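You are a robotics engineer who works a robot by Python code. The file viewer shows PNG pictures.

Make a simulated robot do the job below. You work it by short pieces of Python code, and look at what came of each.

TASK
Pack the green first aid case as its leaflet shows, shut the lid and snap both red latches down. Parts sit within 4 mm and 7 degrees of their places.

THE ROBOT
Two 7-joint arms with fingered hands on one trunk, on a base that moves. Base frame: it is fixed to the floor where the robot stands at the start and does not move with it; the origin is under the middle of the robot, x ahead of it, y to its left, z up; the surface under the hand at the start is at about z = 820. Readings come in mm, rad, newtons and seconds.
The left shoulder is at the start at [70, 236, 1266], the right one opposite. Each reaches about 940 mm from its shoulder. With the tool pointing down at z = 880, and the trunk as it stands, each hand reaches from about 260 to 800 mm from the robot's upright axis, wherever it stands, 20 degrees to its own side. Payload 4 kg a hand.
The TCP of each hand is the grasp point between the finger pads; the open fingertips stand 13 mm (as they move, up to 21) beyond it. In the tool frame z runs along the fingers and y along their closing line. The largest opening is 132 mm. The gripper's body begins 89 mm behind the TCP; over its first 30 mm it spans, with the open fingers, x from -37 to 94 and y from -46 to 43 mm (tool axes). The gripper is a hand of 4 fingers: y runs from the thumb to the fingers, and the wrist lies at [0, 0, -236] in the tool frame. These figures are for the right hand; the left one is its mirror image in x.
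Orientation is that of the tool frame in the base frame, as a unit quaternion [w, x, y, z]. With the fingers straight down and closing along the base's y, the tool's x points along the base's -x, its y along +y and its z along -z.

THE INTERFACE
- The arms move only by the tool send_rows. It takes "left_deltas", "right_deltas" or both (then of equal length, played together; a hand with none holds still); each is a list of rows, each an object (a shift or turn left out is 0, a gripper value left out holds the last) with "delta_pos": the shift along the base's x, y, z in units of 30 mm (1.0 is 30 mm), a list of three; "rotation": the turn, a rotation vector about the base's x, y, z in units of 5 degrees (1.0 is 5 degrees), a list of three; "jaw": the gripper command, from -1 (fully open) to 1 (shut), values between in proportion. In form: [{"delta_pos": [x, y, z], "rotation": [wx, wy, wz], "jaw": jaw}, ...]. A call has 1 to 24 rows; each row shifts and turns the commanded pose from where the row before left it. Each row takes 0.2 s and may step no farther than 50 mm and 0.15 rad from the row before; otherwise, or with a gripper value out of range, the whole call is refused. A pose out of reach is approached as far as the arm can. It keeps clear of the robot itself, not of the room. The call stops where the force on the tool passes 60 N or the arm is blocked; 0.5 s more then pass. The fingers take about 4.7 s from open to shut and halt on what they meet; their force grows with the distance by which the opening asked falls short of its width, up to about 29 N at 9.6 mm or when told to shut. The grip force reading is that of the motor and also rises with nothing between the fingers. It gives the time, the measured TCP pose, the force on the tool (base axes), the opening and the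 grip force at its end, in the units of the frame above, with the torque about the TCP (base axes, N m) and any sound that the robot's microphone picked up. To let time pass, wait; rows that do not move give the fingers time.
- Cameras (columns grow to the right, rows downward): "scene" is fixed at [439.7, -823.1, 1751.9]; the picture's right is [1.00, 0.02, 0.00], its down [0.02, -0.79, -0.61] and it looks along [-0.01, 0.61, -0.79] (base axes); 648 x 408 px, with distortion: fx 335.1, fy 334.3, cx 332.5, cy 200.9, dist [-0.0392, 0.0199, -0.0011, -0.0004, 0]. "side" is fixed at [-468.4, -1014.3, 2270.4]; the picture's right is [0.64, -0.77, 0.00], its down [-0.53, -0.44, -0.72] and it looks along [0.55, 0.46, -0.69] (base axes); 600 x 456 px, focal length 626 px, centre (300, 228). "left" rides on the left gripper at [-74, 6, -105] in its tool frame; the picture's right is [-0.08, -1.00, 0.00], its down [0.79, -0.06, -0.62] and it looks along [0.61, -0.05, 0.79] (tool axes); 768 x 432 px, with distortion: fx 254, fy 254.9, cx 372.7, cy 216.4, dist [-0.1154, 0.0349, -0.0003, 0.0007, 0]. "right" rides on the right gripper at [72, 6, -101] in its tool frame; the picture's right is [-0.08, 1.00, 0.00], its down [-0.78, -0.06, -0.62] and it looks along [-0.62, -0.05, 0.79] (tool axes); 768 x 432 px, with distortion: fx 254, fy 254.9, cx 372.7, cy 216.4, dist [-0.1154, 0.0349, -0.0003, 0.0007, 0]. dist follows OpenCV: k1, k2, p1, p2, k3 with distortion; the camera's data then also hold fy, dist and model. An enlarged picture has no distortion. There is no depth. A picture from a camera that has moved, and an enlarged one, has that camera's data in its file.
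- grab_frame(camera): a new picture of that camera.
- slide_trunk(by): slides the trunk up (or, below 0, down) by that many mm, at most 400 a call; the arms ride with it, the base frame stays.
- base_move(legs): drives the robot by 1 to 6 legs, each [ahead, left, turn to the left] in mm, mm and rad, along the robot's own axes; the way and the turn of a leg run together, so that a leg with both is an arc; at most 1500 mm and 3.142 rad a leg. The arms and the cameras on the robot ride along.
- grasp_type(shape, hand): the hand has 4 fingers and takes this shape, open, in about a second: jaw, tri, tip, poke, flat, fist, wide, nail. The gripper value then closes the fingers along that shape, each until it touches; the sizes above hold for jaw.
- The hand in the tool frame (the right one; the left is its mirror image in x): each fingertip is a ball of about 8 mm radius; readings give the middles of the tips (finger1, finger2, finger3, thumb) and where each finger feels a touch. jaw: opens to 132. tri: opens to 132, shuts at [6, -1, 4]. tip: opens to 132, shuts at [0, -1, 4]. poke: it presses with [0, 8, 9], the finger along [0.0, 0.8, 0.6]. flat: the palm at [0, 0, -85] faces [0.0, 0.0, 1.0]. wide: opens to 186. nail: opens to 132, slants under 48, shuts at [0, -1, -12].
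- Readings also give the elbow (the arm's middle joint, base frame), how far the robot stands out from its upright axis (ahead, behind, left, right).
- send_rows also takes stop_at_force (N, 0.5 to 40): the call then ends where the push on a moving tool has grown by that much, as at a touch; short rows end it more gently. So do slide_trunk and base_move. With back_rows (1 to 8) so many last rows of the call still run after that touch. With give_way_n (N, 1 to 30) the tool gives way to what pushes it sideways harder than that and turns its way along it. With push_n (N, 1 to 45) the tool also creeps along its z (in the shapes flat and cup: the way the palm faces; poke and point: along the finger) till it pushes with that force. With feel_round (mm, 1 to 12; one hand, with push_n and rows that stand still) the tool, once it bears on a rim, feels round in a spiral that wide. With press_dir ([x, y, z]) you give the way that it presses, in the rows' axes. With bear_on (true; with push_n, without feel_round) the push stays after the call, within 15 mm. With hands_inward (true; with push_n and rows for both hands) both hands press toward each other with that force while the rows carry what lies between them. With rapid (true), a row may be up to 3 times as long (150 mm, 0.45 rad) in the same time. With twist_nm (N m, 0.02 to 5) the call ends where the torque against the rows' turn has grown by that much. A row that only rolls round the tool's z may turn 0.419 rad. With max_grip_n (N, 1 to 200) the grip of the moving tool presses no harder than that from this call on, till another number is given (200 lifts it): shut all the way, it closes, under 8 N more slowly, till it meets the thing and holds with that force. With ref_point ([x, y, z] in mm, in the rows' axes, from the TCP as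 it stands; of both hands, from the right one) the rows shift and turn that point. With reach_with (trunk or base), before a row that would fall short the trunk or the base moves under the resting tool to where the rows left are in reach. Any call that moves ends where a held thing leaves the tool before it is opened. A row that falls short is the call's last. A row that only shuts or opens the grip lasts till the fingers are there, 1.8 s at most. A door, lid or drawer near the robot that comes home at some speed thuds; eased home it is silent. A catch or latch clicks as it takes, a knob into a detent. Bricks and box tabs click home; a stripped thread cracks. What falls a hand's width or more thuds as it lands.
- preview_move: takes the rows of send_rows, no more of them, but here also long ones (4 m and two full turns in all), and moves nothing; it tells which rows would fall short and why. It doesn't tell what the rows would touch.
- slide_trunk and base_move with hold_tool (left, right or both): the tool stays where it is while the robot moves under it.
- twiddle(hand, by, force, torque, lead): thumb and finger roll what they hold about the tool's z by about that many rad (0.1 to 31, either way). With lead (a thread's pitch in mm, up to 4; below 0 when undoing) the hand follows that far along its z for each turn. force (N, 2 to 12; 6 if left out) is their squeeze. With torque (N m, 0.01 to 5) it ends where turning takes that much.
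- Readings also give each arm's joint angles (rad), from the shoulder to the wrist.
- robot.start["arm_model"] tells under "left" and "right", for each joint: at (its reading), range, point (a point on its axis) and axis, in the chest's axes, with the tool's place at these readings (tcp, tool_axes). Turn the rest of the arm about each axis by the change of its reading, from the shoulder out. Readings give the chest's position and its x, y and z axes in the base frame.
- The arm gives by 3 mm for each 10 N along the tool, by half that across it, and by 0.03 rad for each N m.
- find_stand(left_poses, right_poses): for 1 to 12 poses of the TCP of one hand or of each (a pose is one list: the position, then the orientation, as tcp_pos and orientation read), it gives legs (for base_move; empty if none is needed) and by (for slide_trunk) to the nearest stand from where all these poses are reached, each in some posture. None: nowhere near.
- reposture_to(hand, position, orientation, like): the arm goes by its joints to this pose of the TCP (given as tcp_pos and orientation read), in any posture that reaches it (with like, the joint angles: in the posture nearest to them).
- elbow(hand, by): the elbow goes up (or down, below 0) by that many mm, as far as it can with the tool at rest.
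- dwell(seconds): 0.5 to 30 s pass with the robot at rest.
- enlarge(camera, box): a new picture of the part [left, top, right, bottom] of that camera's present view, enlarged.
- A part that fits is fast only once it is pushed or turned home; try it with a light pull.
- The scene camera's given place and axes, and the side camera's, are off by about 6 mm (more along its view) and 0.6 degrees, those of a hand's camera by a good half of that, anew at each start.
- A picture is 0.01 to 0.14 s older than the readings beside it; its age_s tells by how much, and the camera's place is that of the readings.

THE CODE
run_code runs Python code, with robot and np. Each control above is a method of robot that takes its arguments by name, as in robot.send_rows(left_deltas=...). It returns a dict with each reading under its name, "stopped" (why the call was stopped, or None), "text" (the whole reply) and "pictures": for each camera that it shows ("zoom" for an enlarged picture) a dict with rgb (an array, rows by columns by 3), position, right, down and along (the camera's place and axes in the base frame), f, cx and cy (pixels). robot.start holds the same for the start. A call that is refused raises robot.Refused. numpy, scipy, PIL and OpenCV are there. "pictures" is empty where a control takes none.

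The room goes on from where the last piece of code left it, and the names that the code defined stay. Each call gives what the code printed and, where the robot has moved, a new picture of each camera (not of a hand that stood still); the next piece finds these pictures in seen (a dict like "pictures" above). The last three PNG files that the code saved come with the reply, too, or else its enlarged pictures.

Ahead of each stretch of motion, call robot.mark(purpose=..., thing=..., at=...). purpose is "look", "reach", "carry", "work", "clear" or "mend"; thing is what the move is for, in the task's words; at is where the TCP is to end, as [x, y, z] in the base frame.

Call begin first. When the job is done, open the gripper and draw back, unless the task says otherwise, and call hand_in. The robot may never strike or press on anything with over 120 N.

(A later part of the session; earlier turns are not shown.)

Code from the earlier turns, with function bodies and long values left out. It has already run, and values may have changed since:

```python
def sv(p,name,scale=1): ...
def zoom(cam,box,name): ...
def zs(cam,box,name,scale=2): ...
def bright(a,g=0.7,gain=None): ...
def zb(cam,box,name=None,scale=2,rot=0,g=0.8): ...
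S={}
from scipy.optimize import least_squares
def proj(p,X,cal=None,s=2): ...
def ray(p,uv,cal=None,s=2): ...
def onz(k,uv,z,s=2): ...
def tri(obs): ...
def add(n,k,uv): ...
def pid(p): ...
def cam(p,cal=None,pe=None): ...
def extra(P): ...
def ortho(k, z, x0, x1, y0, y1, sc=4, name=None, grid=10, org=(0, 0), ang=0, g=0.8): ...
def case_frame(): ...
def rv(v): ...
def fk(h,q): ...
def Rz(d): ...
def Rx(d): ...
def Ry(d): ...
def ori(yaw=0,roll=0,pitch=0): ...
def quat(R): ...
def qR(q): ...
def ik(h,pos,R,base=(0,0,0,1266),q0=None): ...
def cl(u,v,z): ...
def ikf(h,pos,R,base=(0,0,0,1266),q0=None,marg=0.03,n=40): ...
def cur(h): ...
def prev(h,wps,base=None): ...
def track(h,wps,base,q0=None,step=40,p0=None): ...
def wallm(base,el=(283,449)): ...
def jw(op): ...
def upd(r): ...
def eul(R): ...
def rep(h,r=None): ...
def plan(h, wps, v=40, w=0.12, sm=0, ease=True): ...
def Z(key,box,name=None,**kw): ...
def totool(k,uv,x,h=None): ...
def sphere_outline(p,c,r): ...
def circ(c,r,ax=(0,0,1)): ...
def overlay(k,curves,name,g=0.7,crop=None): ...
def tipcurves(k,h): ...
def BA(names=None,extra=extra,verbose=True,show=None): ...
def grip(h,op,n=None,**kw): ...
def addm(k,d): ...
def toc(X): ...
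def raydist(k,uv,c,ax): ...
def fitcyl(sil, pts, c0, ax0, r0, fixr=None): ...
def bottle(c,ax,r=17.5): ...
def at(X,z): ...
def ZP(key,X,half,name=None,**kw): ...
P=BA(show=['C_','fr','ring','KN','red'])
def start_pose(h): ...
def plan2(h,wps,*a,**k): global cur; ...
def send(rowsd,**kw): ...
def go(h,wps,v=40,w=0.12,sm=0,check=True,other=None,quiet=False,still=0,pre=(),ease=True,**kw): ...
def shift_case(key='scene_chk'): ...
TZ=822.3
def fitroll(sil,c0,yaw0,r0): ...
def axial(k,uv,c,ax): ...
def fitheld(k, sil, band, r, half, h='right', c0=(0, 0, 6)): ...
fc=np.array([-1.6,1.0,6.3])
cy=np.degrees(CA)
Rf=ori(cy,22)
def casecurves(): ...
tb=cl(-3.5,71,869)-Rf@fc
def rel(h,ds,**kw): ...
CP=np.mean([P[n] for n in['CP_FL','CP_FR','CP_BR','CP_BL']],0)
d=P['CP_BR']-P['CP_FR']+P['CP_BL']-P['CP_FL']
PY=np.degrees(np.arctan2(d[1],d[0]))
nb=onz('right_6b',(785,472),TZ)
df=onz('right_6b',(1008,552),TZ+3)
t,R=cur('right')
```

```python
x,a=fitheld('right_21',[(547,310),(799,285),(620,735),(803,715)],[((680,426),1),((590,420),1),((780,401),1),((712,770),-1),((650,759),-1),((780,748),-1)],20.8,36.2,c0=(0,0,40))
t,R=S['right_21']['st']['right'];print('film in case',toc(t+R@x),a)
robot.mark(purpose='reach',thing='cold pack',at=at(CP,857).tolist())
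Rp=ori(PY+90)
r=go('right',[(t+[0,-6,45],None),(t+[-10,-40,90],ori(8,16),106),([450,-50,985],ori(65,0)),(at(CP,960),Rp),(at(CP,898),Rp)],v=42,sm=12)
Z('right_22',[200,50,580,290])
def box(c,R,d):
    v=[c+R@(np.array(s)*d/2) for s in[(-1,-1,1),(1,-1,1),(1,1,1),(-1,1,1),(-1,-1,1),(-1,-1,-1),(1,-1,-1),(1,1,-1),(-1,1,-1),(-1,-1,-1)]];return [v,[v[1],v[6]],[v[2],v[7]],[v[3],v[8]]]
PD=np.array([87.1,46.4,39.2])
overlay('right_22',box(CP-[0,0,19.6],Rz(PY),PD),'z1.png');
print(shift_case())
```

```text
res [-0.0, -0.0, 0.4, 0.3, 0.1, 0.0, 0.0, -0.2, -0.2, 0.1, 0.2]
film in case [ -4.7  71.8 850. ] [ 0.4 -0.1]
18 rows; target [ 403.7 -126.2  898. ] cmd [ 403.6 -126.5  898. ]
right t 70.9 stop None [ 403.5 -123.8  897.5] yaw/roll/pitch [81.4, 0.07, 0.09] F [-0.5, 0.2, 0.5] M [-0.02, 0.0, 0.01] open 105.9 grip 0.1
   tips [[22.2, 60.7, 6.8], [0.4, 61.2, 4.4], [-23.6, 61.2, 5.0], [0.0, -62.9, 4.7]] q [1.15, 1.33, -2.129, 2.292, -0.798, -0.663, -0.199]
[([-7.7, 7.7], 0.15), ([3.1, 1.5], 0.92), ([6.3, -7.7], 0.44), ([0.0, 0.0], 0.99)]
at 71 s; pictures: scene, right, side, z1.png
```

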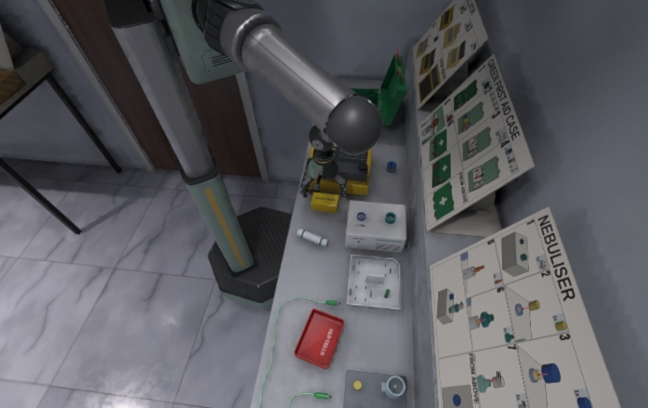

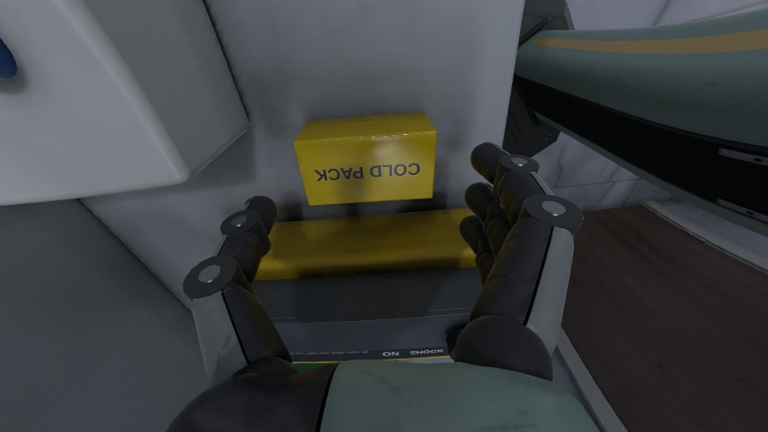

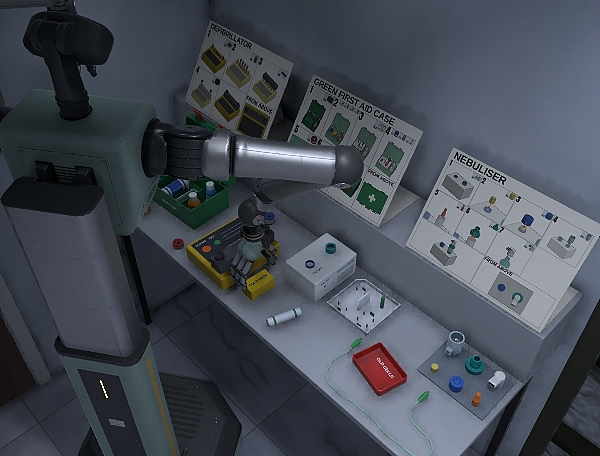

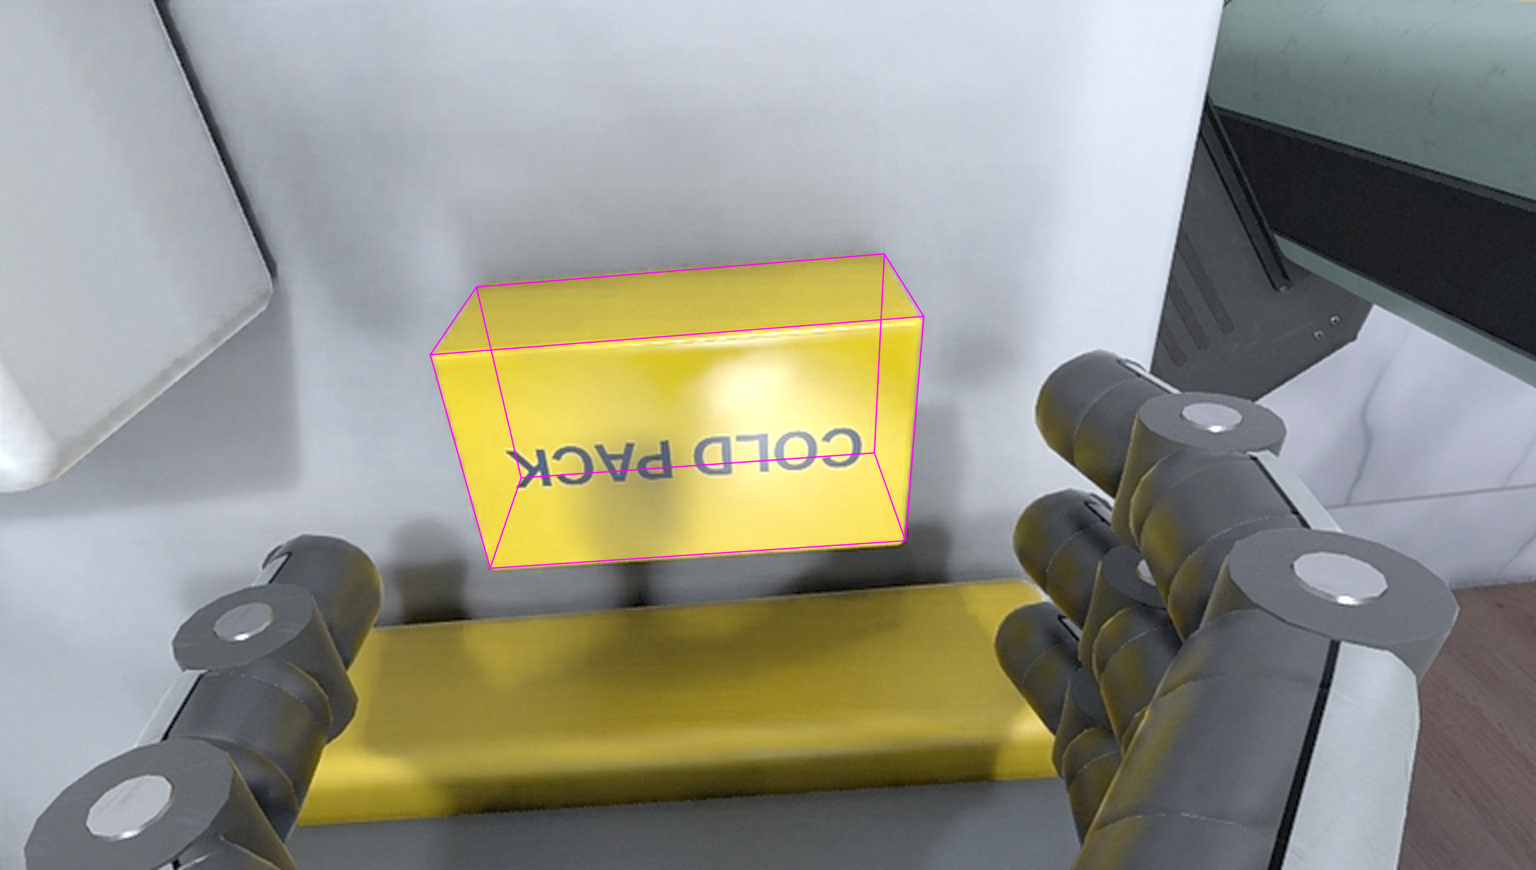

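```python
g=at(CP,856.5)+Rp@np.array([-0.3,0.6,0])
r=go('right',[(g,Rp,101)],v=14)
t,R=cur('right');print(R.T@(CP-t))
Z('right_23',[200,50,580,290])
overlay('right_23',box(CP-[0,0,19.6],Rz(PY),PD),'z1.png');
```

```text
5 rows; target [ 403.2 -125.8  856.5] cmd [ 403.2 -126.5  856.6]
right t 73.0 stop None [ 402.3 -125.3  858. ] yaw/roll/pitch [81.4, 0.07, 0.09] F [-0.7, -0.6, 0.2] M [-0.02, 0.01, -0.01] open 99.4 grip 0.0
   tips [[22.8, 58.1, 4.9], [-0.3, 59.2, 5.1], [-23.3, 59.8, 5.4], [-0.3, -59.7, 2.8]] q [1.056, 1.26, -2.147, 2.176, -0.648, -0.667, -0.288]
[ 0.7 -1.5 -3.4]
at 73 s; pictures: scene, right, side, z1.png
```

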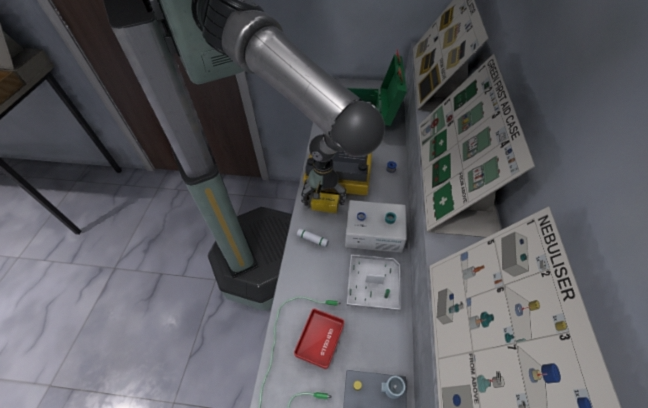

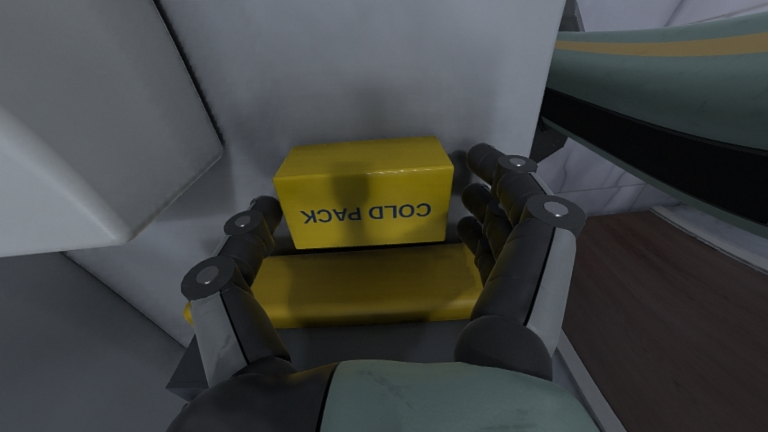

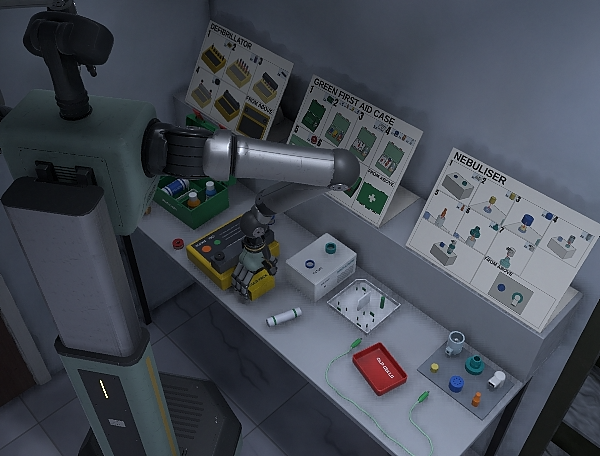

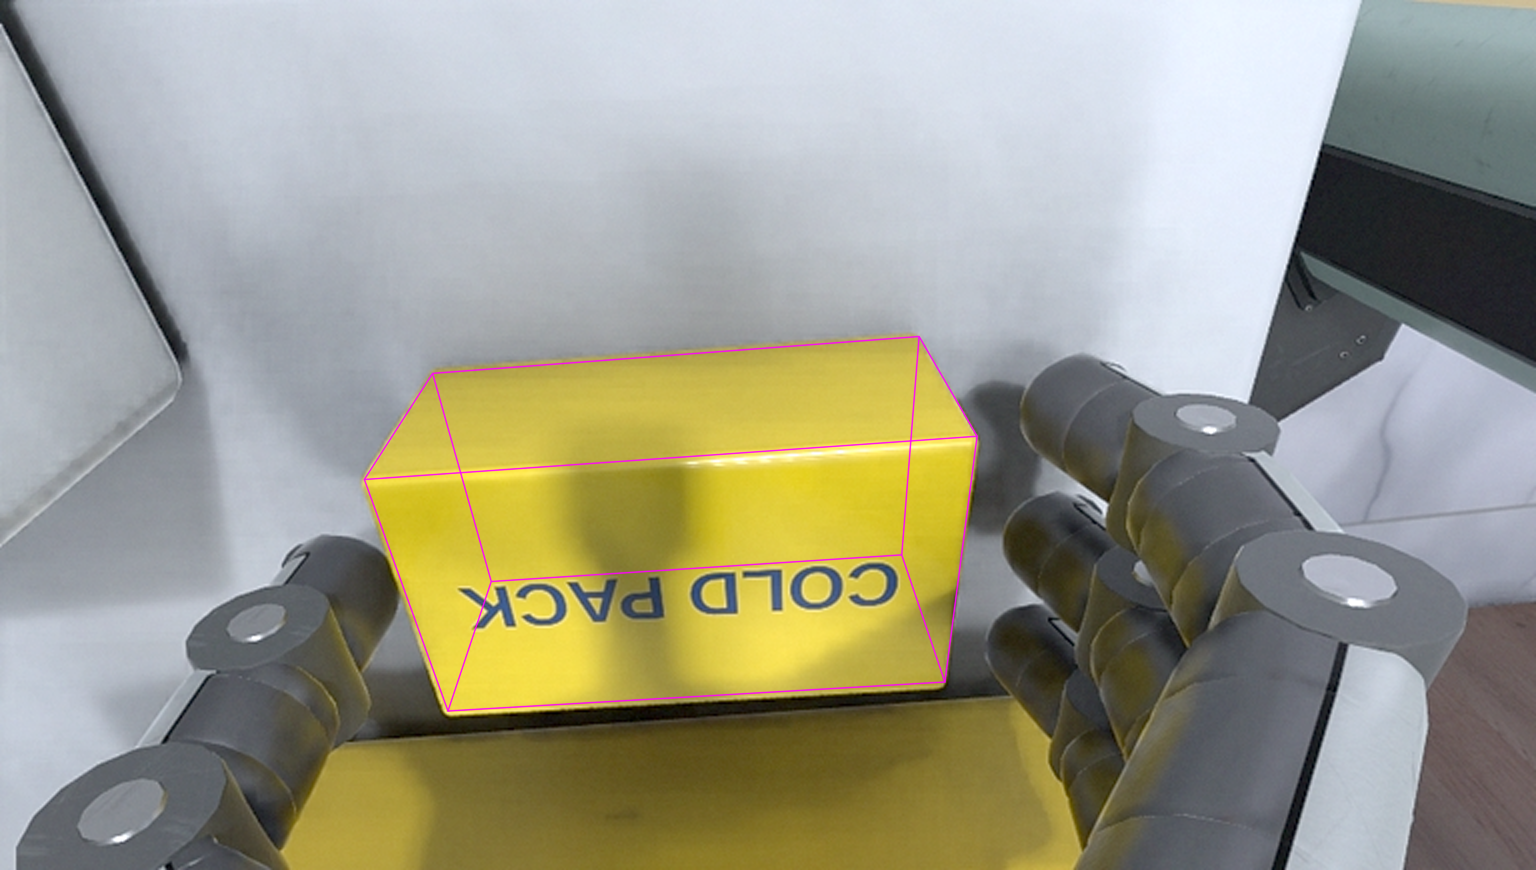

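```python
r=grip('right',72,max_grip_n=13)
Z('right_24',[170,70,600,310],'z1.png',g=0.6);
```

```text
right t 74.3 stop None [ 402.2 -125.5  858.1] yaw/roll/pitch [81.4, 0.16, 0.01] F [-1.0, 0.4, -0.2] M [-0.01, 0.02, -0.01] open 80.4 grip 12.9
   tips [[22.2, 47.1, 4.5], [0.5, 47.0, 4.6], [-23.3, 47.3, 4.8], [0.2, -53.2, 3.5]] q [1.056, 1.26, -2.147, 2.176, -0.649, -0.665, -0.286]
   > left_mean force: [0.17, 0.09, -0.17]
   > right_mean force: [0.14, 0.14, 0.14]
   > right_touch: [[23.1, 41.2, 4.6], [-0.1, 41.2, 4.9], [-22.5, 40.6, 5.8], [0.0, -46.9, 2.4]]
at 74 s; pictures: scene, right, side, z1.png
```

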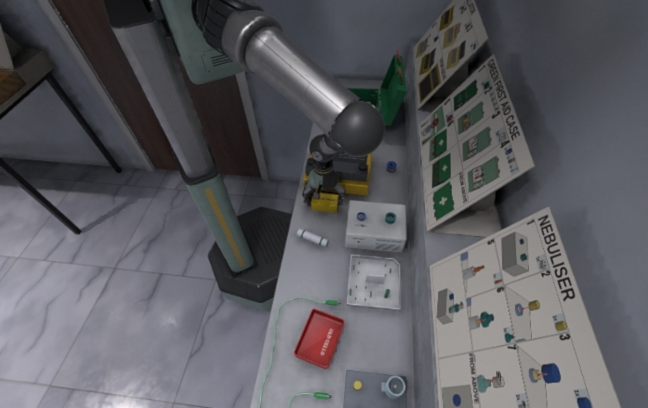

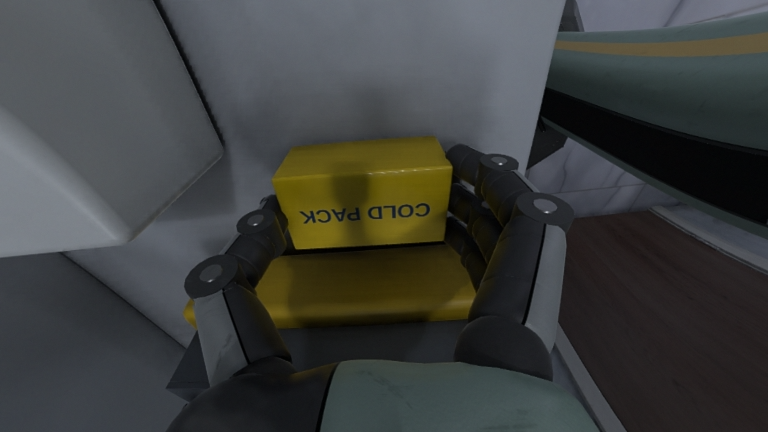

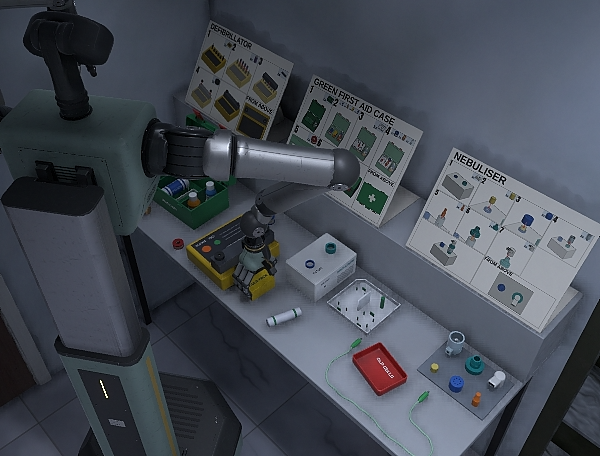

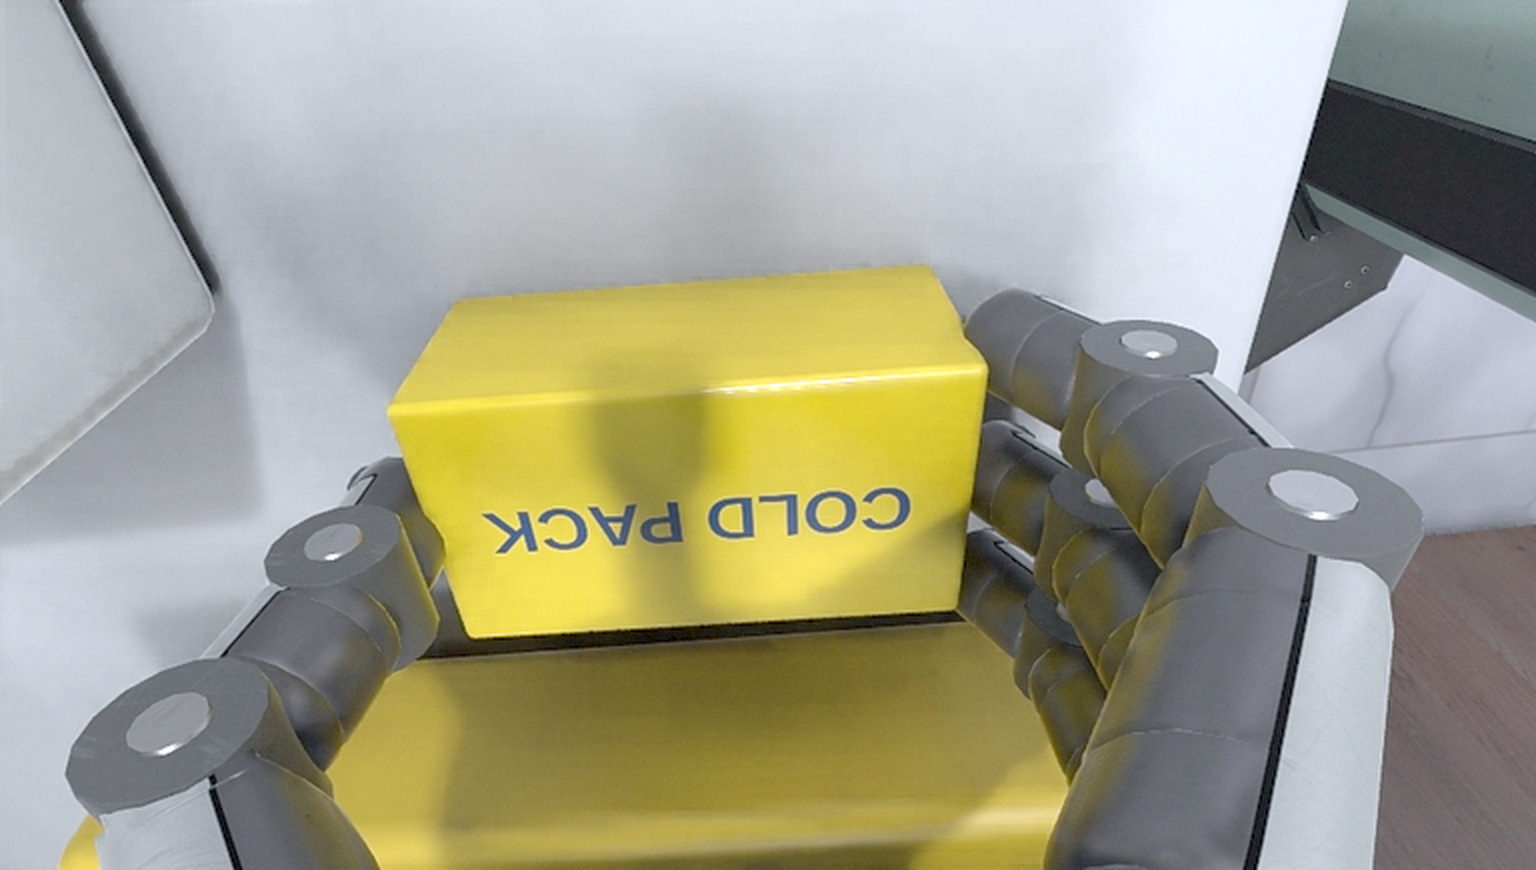

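```python
print({'fd':totool('right_24',(1148,343),33),'fp':totool('right_24',(1314,490),34),'td':totool('right_24',(332,541),10.5),'tp':totool('right_24',(169,722),11.5)})
def fitrigid(k,model,uvs,x0,h='right',prior=None):
    t,R=S[k]['st'][h]
    def res(x):
        W=t+(np.array(model,float)@rv(x[3:]).T+x[:3])@R.T
        e=(proj(S[k],W)-np.array(uvs)).ravel()
        return e if prior is None else np.concatenate([e,(x-x0)*prior])
    o=least_squares(res,np.array(x0,float));print('px',np.round(o.fun).tolist());return o.x
PD=np.array([87.4,47.4,39.2])
pm=[(23.7,-43.7,-19.6),(23.7,43.7,-19.6),(-23.7,43.7,-19.6),(-23.7,-43.7,-19.6),(23.7,-43.7,19.6),(23.7,43.7,19.6)]
xp=fitrigid('right_24',pm,[(386,410),(990,366),(958,611),(469,640),(456,300),(931,264)],[0,-2,16,0,0,0]);print(xp[:3],np.degrees(xp[3:]))
FR=np.mean([P[n] for n in['frFL','frFR','frBR','frBL']],0);print(toc(FR))
Rq=ori(cy+90)
tb=at(FR,846)-Rq@xp[:3]
t,R=cur('right')
robot.mark(purpose='carry',thing='cold pack',at=tb.tolist())
r=go('right',[(t+[4,-4,60],None),(t+[15,5,135],None),(at(tb,995)+[-8,-50,0],Rq),(at(tb,975),Rq),(at(tb,945),Rq)],v=42,sm=10)
Z('right_25',[170,70,600,310])
t,R=cur('right')
overlay('right_25',casecurves()+box(t+R@xp[:3],R@rv(xp[3:]),PD[[1,0,2]]),'z1.png');
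```

```text
{'fd': array([ 33. ,  55.7, -18.7]), 'fp': array([ 34. ,  56.7, -51.3]), 'td': array([ 10.5, -53.6, -17.9]), 'tp': array([ 11.5, -59. , -51.1])}
px [-1.0, -1.0, 0.0, 0.0, -0.0, -1.0, 2.0, -2.0, -3.0, 2.0, 2.0, 2.0]
[ 0.4 -2.1 15.4] [0.1 0.5 0. ]
[  0.2   4.2 838.5]
17 rows; target [535.8 330.8 945. ] cmd [536.  330.5 944.6]
right t 78.9 stop None [534.8 329.6 943.6] yaw/roll/pitch [86.84, 0.0, -0.16] F [-0.3, 0.8, -0.8] M [0.01, -0.02, 0.01] open 80.0 grip 13.4
   tips [[22.2, 47.1, 4.5], [-0.1, 47.0, 5.0], [-23.0, 47.0, 6.0], [0.2, -53.2, 3.5]] q [1.438, 0.028, -1.96, 1.152, -1.155, 0.028, 0.148]
   > right_touch: [[22.6, 40.8, 5.0], [0.2, 41.5, 6.6], [-23.5, 40.7, 5.3], [0.1, -47.1, 1.9]]
at 79 s; pictures: scene, right, side, z1.png
```

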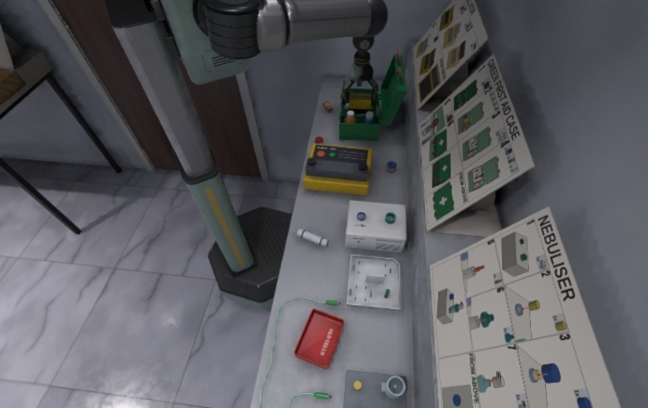

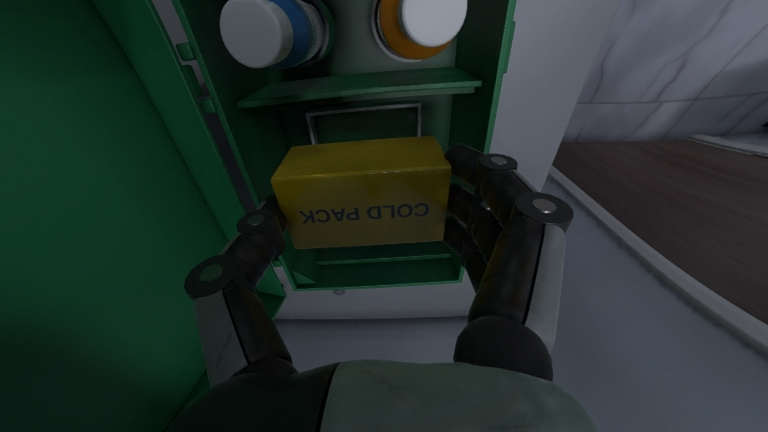

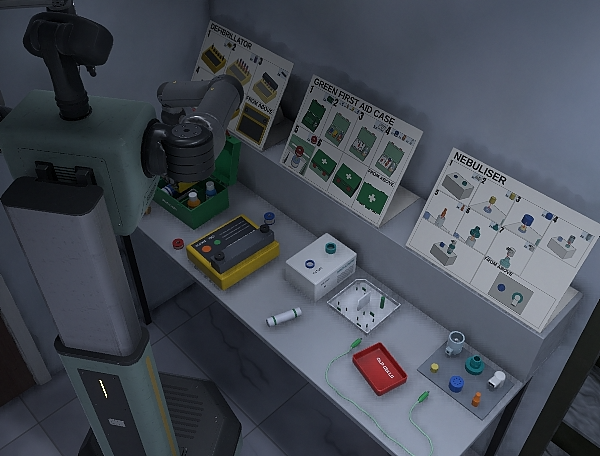

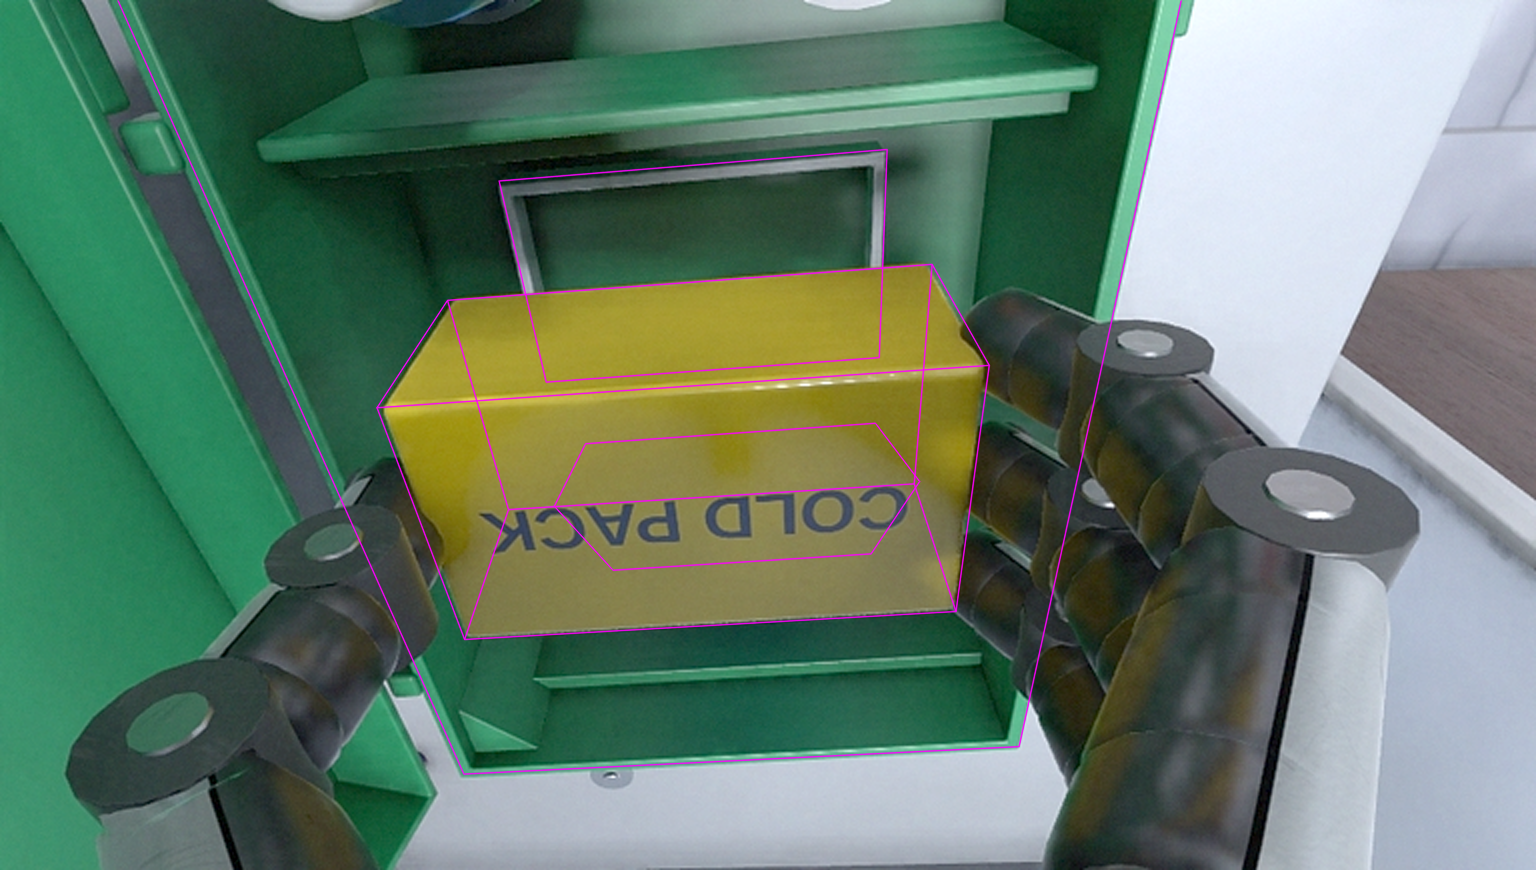

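```python
pb=np.array([0.3,-1.9,35.3])
tb=at(FR,843)-Rq@pb
r=go('right',[(tb,Rq)],v=13)
Z('right_26',[170,70,600,310])
t,R=cur('right');print(toc(t+R@pb)-toc(FR))
overlay('right_26',casecurves()[:2]+box(t+R@xp[:3],R@rv(xp[3:]),PD[[1,0,2]]),'z1.png',g=0.55);
ZP('left_26',cl(0,10,850),70,'z2.png',g=0.6);
```

```text
7 rows; target [536.  330.6 878.3] cmd [536.3 330.8 878.6]
right t 80.5 stop None [535.5 331.3 879. ] yaw/roll/pitch [87.25, -0.41, 0.23] F [-0.6, -0.1, -0.9] M [0.02, 0.03, 0.02] open 80.0 grip 12.8
   tips [[22.2, 47.1, 4.5], [-0.1, 47.0, 5.0], [-23.0, 47.0, 6.0], [0.2, -53.2, 3.5]] q [1.325, -0.056, -2.053, 0.955, -1.051, 0.045, 0.066]
   > right_touch: [[22.7, 41.3, 5.0], [-0.3, 40.8, 6.2], [-23.1, 40.5, 6.9], [-0.4, -47.0, 1.6]]
[-0.3  0.5  5.3]
at 81 s; pictures: scene, right, side, z1.png, z2.png
```

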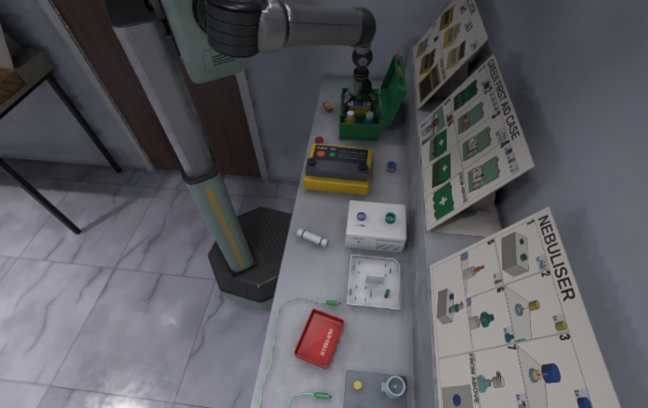

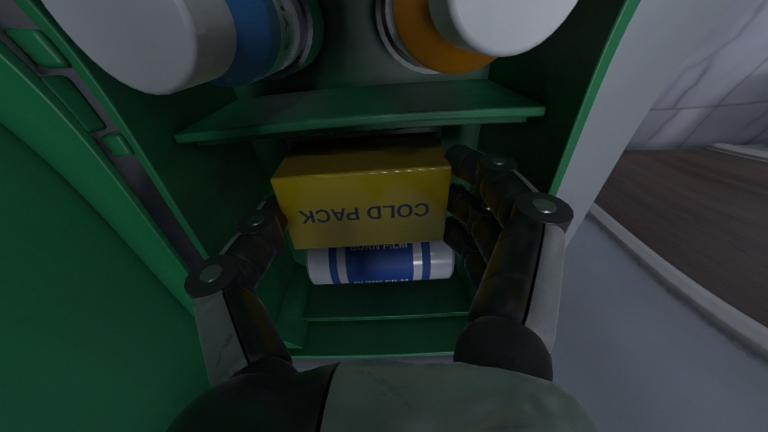

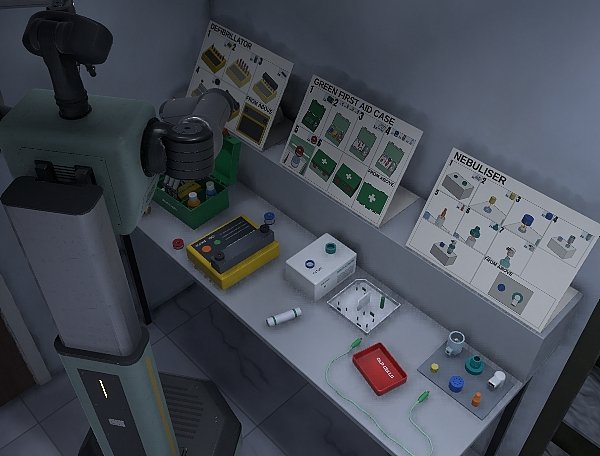

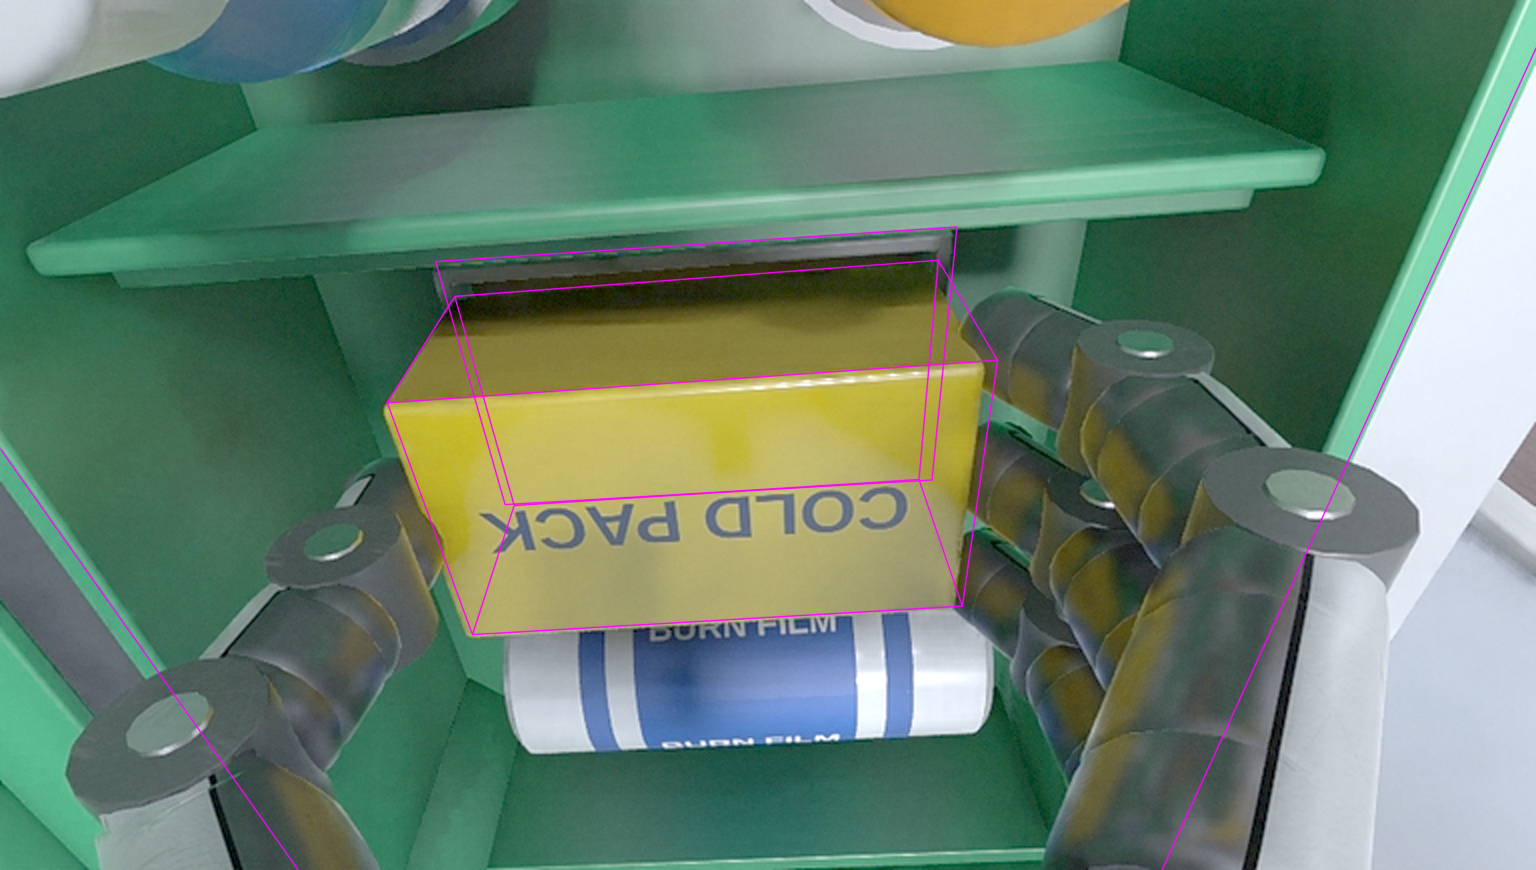

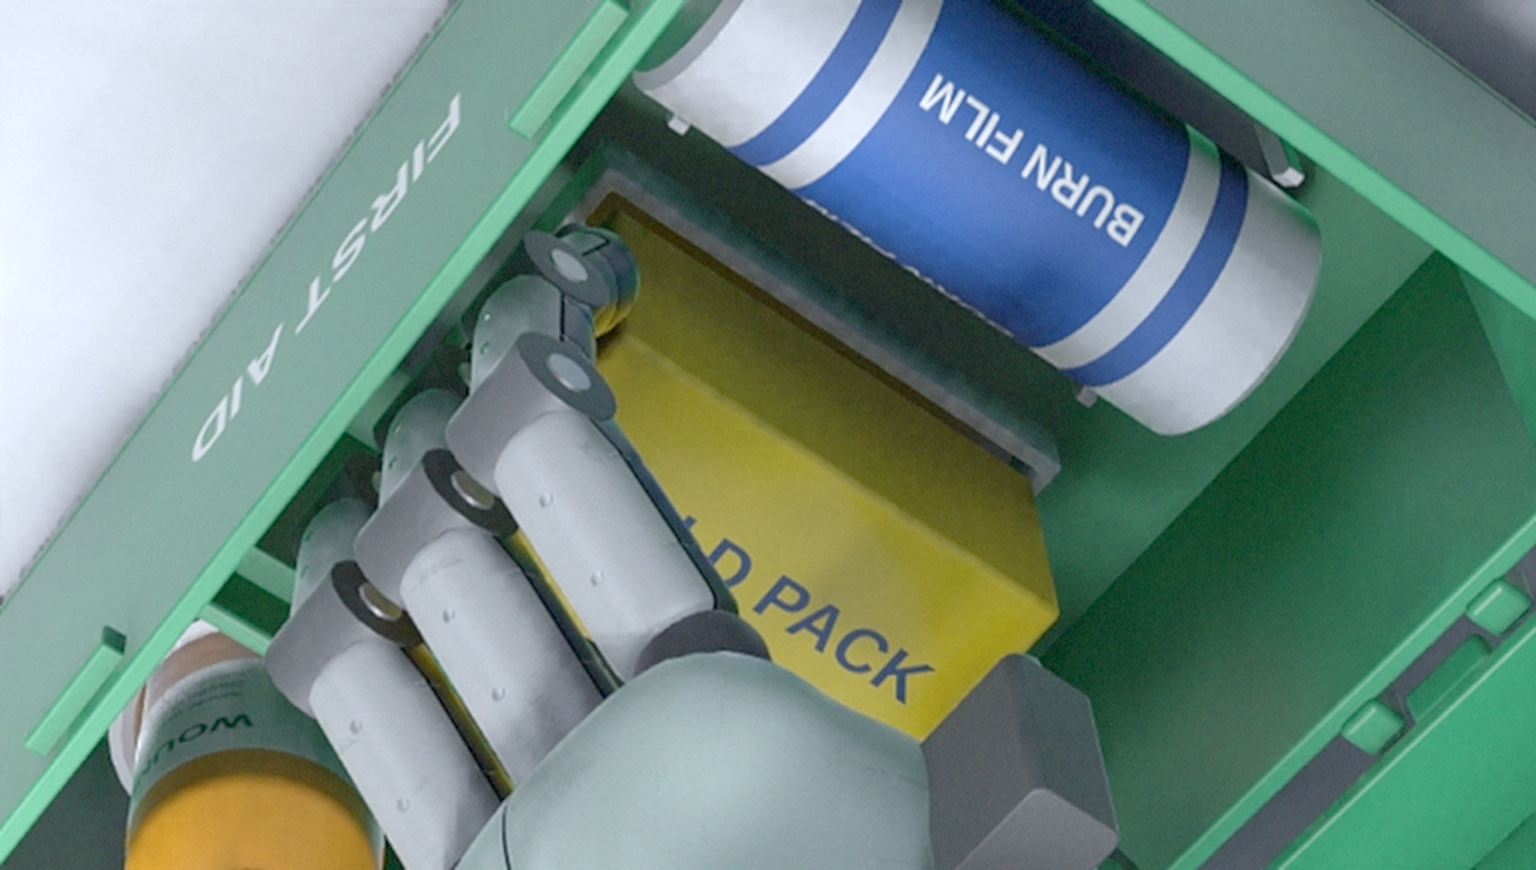

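```python
r=rel('right',[(0,-0.3,-3)]+[(0,0,-4)]*4,stop_at_force=4)
t,R=cur('right');print(toc(t+R@pb)-toc(FR))
Z('right_27',[170,70,600,310],'z1.png',g=0.55);
ZP('left_27',cl(0,10,850),70,'z2.png',g=0.6);
```

```text
right t 81.6 stop stopped in row 3 (right hand): the force on the tool changed by as much as was asked; the commanded pose now lies on the row's line, as far along as the tool got [536.6 330.2 875.3] yaw/roll/pitch [87.25, -0.41, 0.23] F [0.0, 0.2, -1.6] M [-0.03, -0.06, -0.01] open 79.9 grip 12.5
   tips [[22.2, 47.1, 4.5], [-0.1, 47.0, 5.0], [-23.0, 47.0, 6.0], [0.2, -53.2, 3.5]] q [1.319, -0.058, -2.054, 0.948, -1.047, 0.044, 0.063]
   > right_touch: [[23.0, 41.2, 4.9], [0.5, 40.9, 5.3], [-22.8, 41.3, 5.9], [0.5, -46.5, 2.1]]
   > stopped in row 3 (right hand): the force on the tool changed by as much as was asked; the commanded pose now lies on the row's line, as far along as the tool got
[ 0.9 -0.5  1.6]
at 82 s; pictures: scene, side, z1.png, z2.png
```

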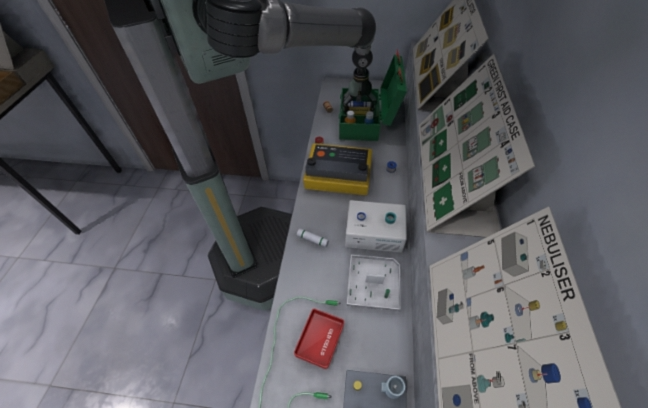

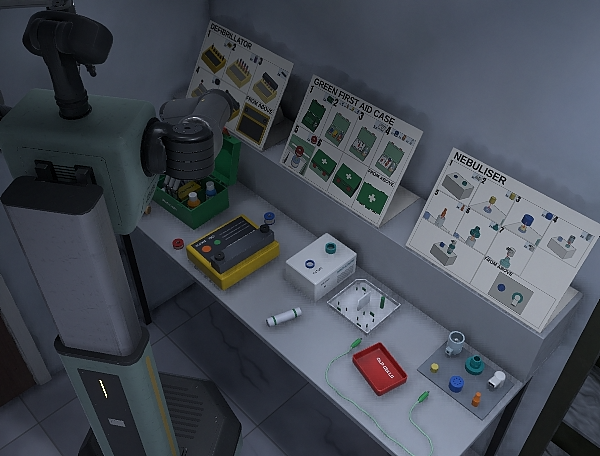

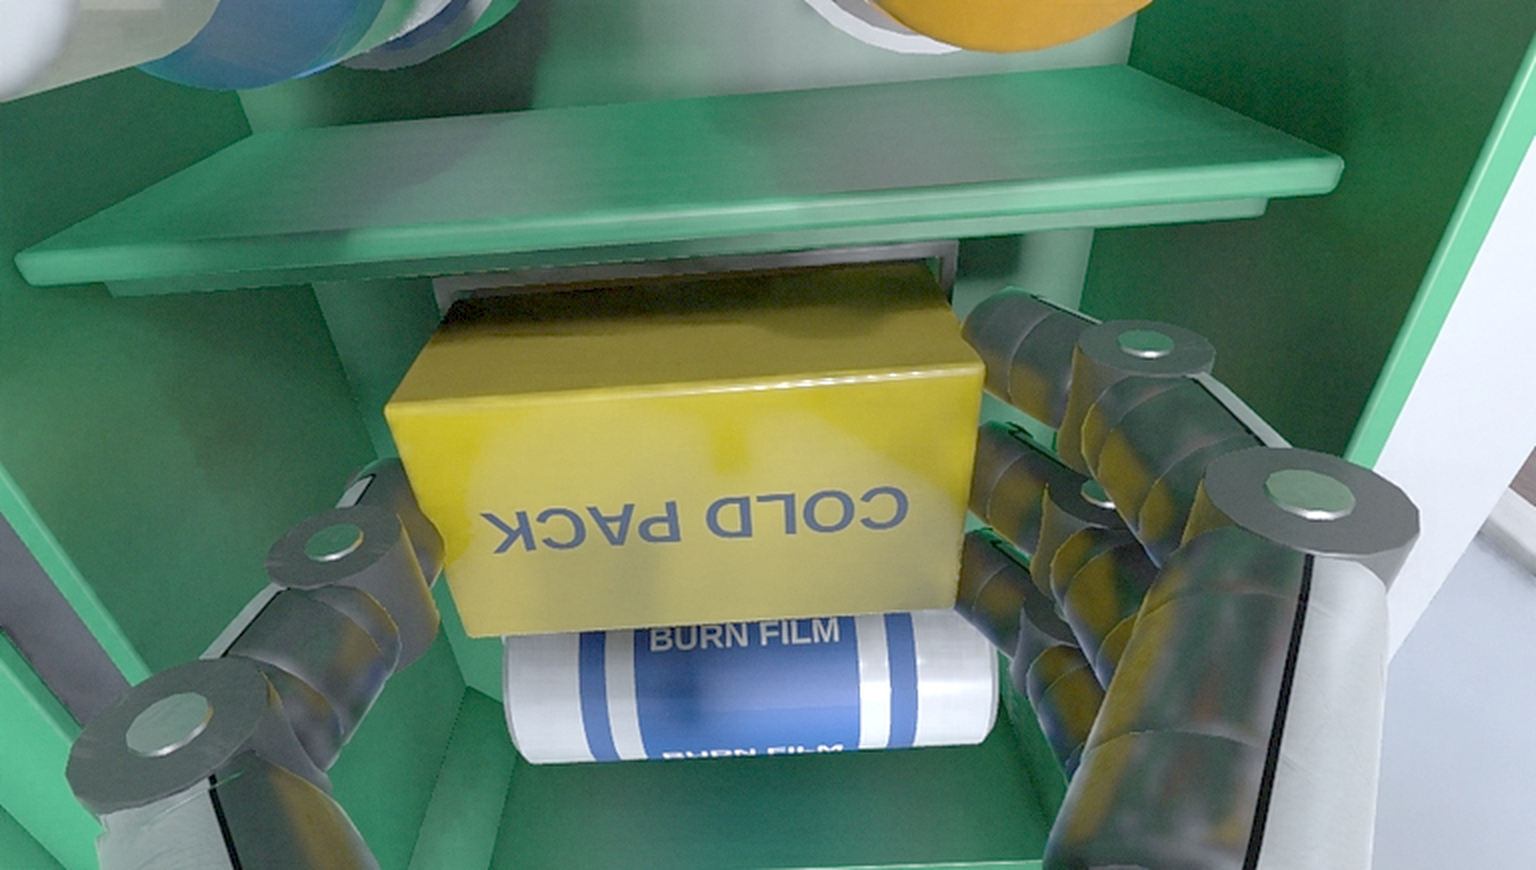

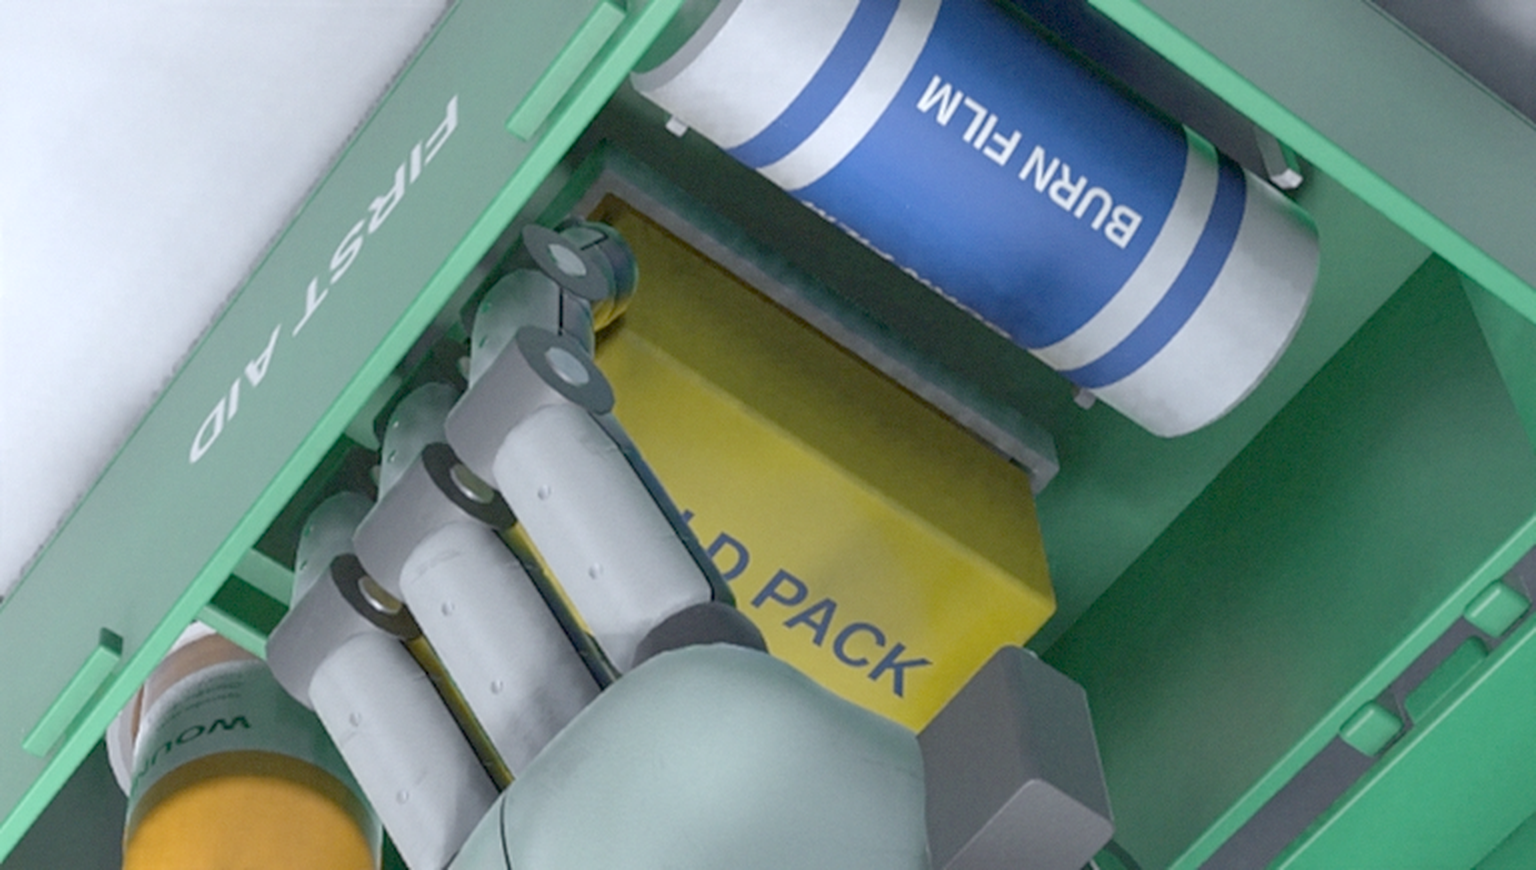

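```python
r=rel('right',[(-1.2,0.4,0),(0,0,-1.5),(0,0,-3),(0,0,-4),(0,0,-4),(0,0,-3)],stop_at_force=4)
t,R=cur('right');print(toc(t+R@pb)-toc(FR))
Z('right_28',[170,70,600,310],'z1.png',g=0.55);
```

```text
right t 83.4 stop stopped in row 6 (right hand): the force on the tool changed by as much as was asked; the commanded pose now lies on the row's line, as far along as the tool got [536.4 330.9 865.1] yaw/roll/pitch [87.41, -0.25, 0.24] F [-0.1, -0.5, -0.7] M [0.0, 0.05, 0.01] open 79.5 grip 12.9
   tips [[22.2, 47.1, 4.5], [-0.1, 47.0, 5.0], [-23.0, 47.0, 6.0], [0.2, -53.2, 3.5]] q [1.297, -0.073, -2.065, 0.906, -1.033, 0.051, 0.044]
   > right_touch: [[22.4, 41.1, 4.4], [0.0, 40.5, 5.6], [-23.6, 40.5, 6.7], [0.2, -46.5, 0.6]]
   > stopped in row 6 (right hand): the force on the tool changed by as much as was asked; the commanded pose now lies on the row's line, as far along as the tool got
[ 0.5  0.2 -8.7]
at 83 s; pictures: scene, right, side, z1.png
```

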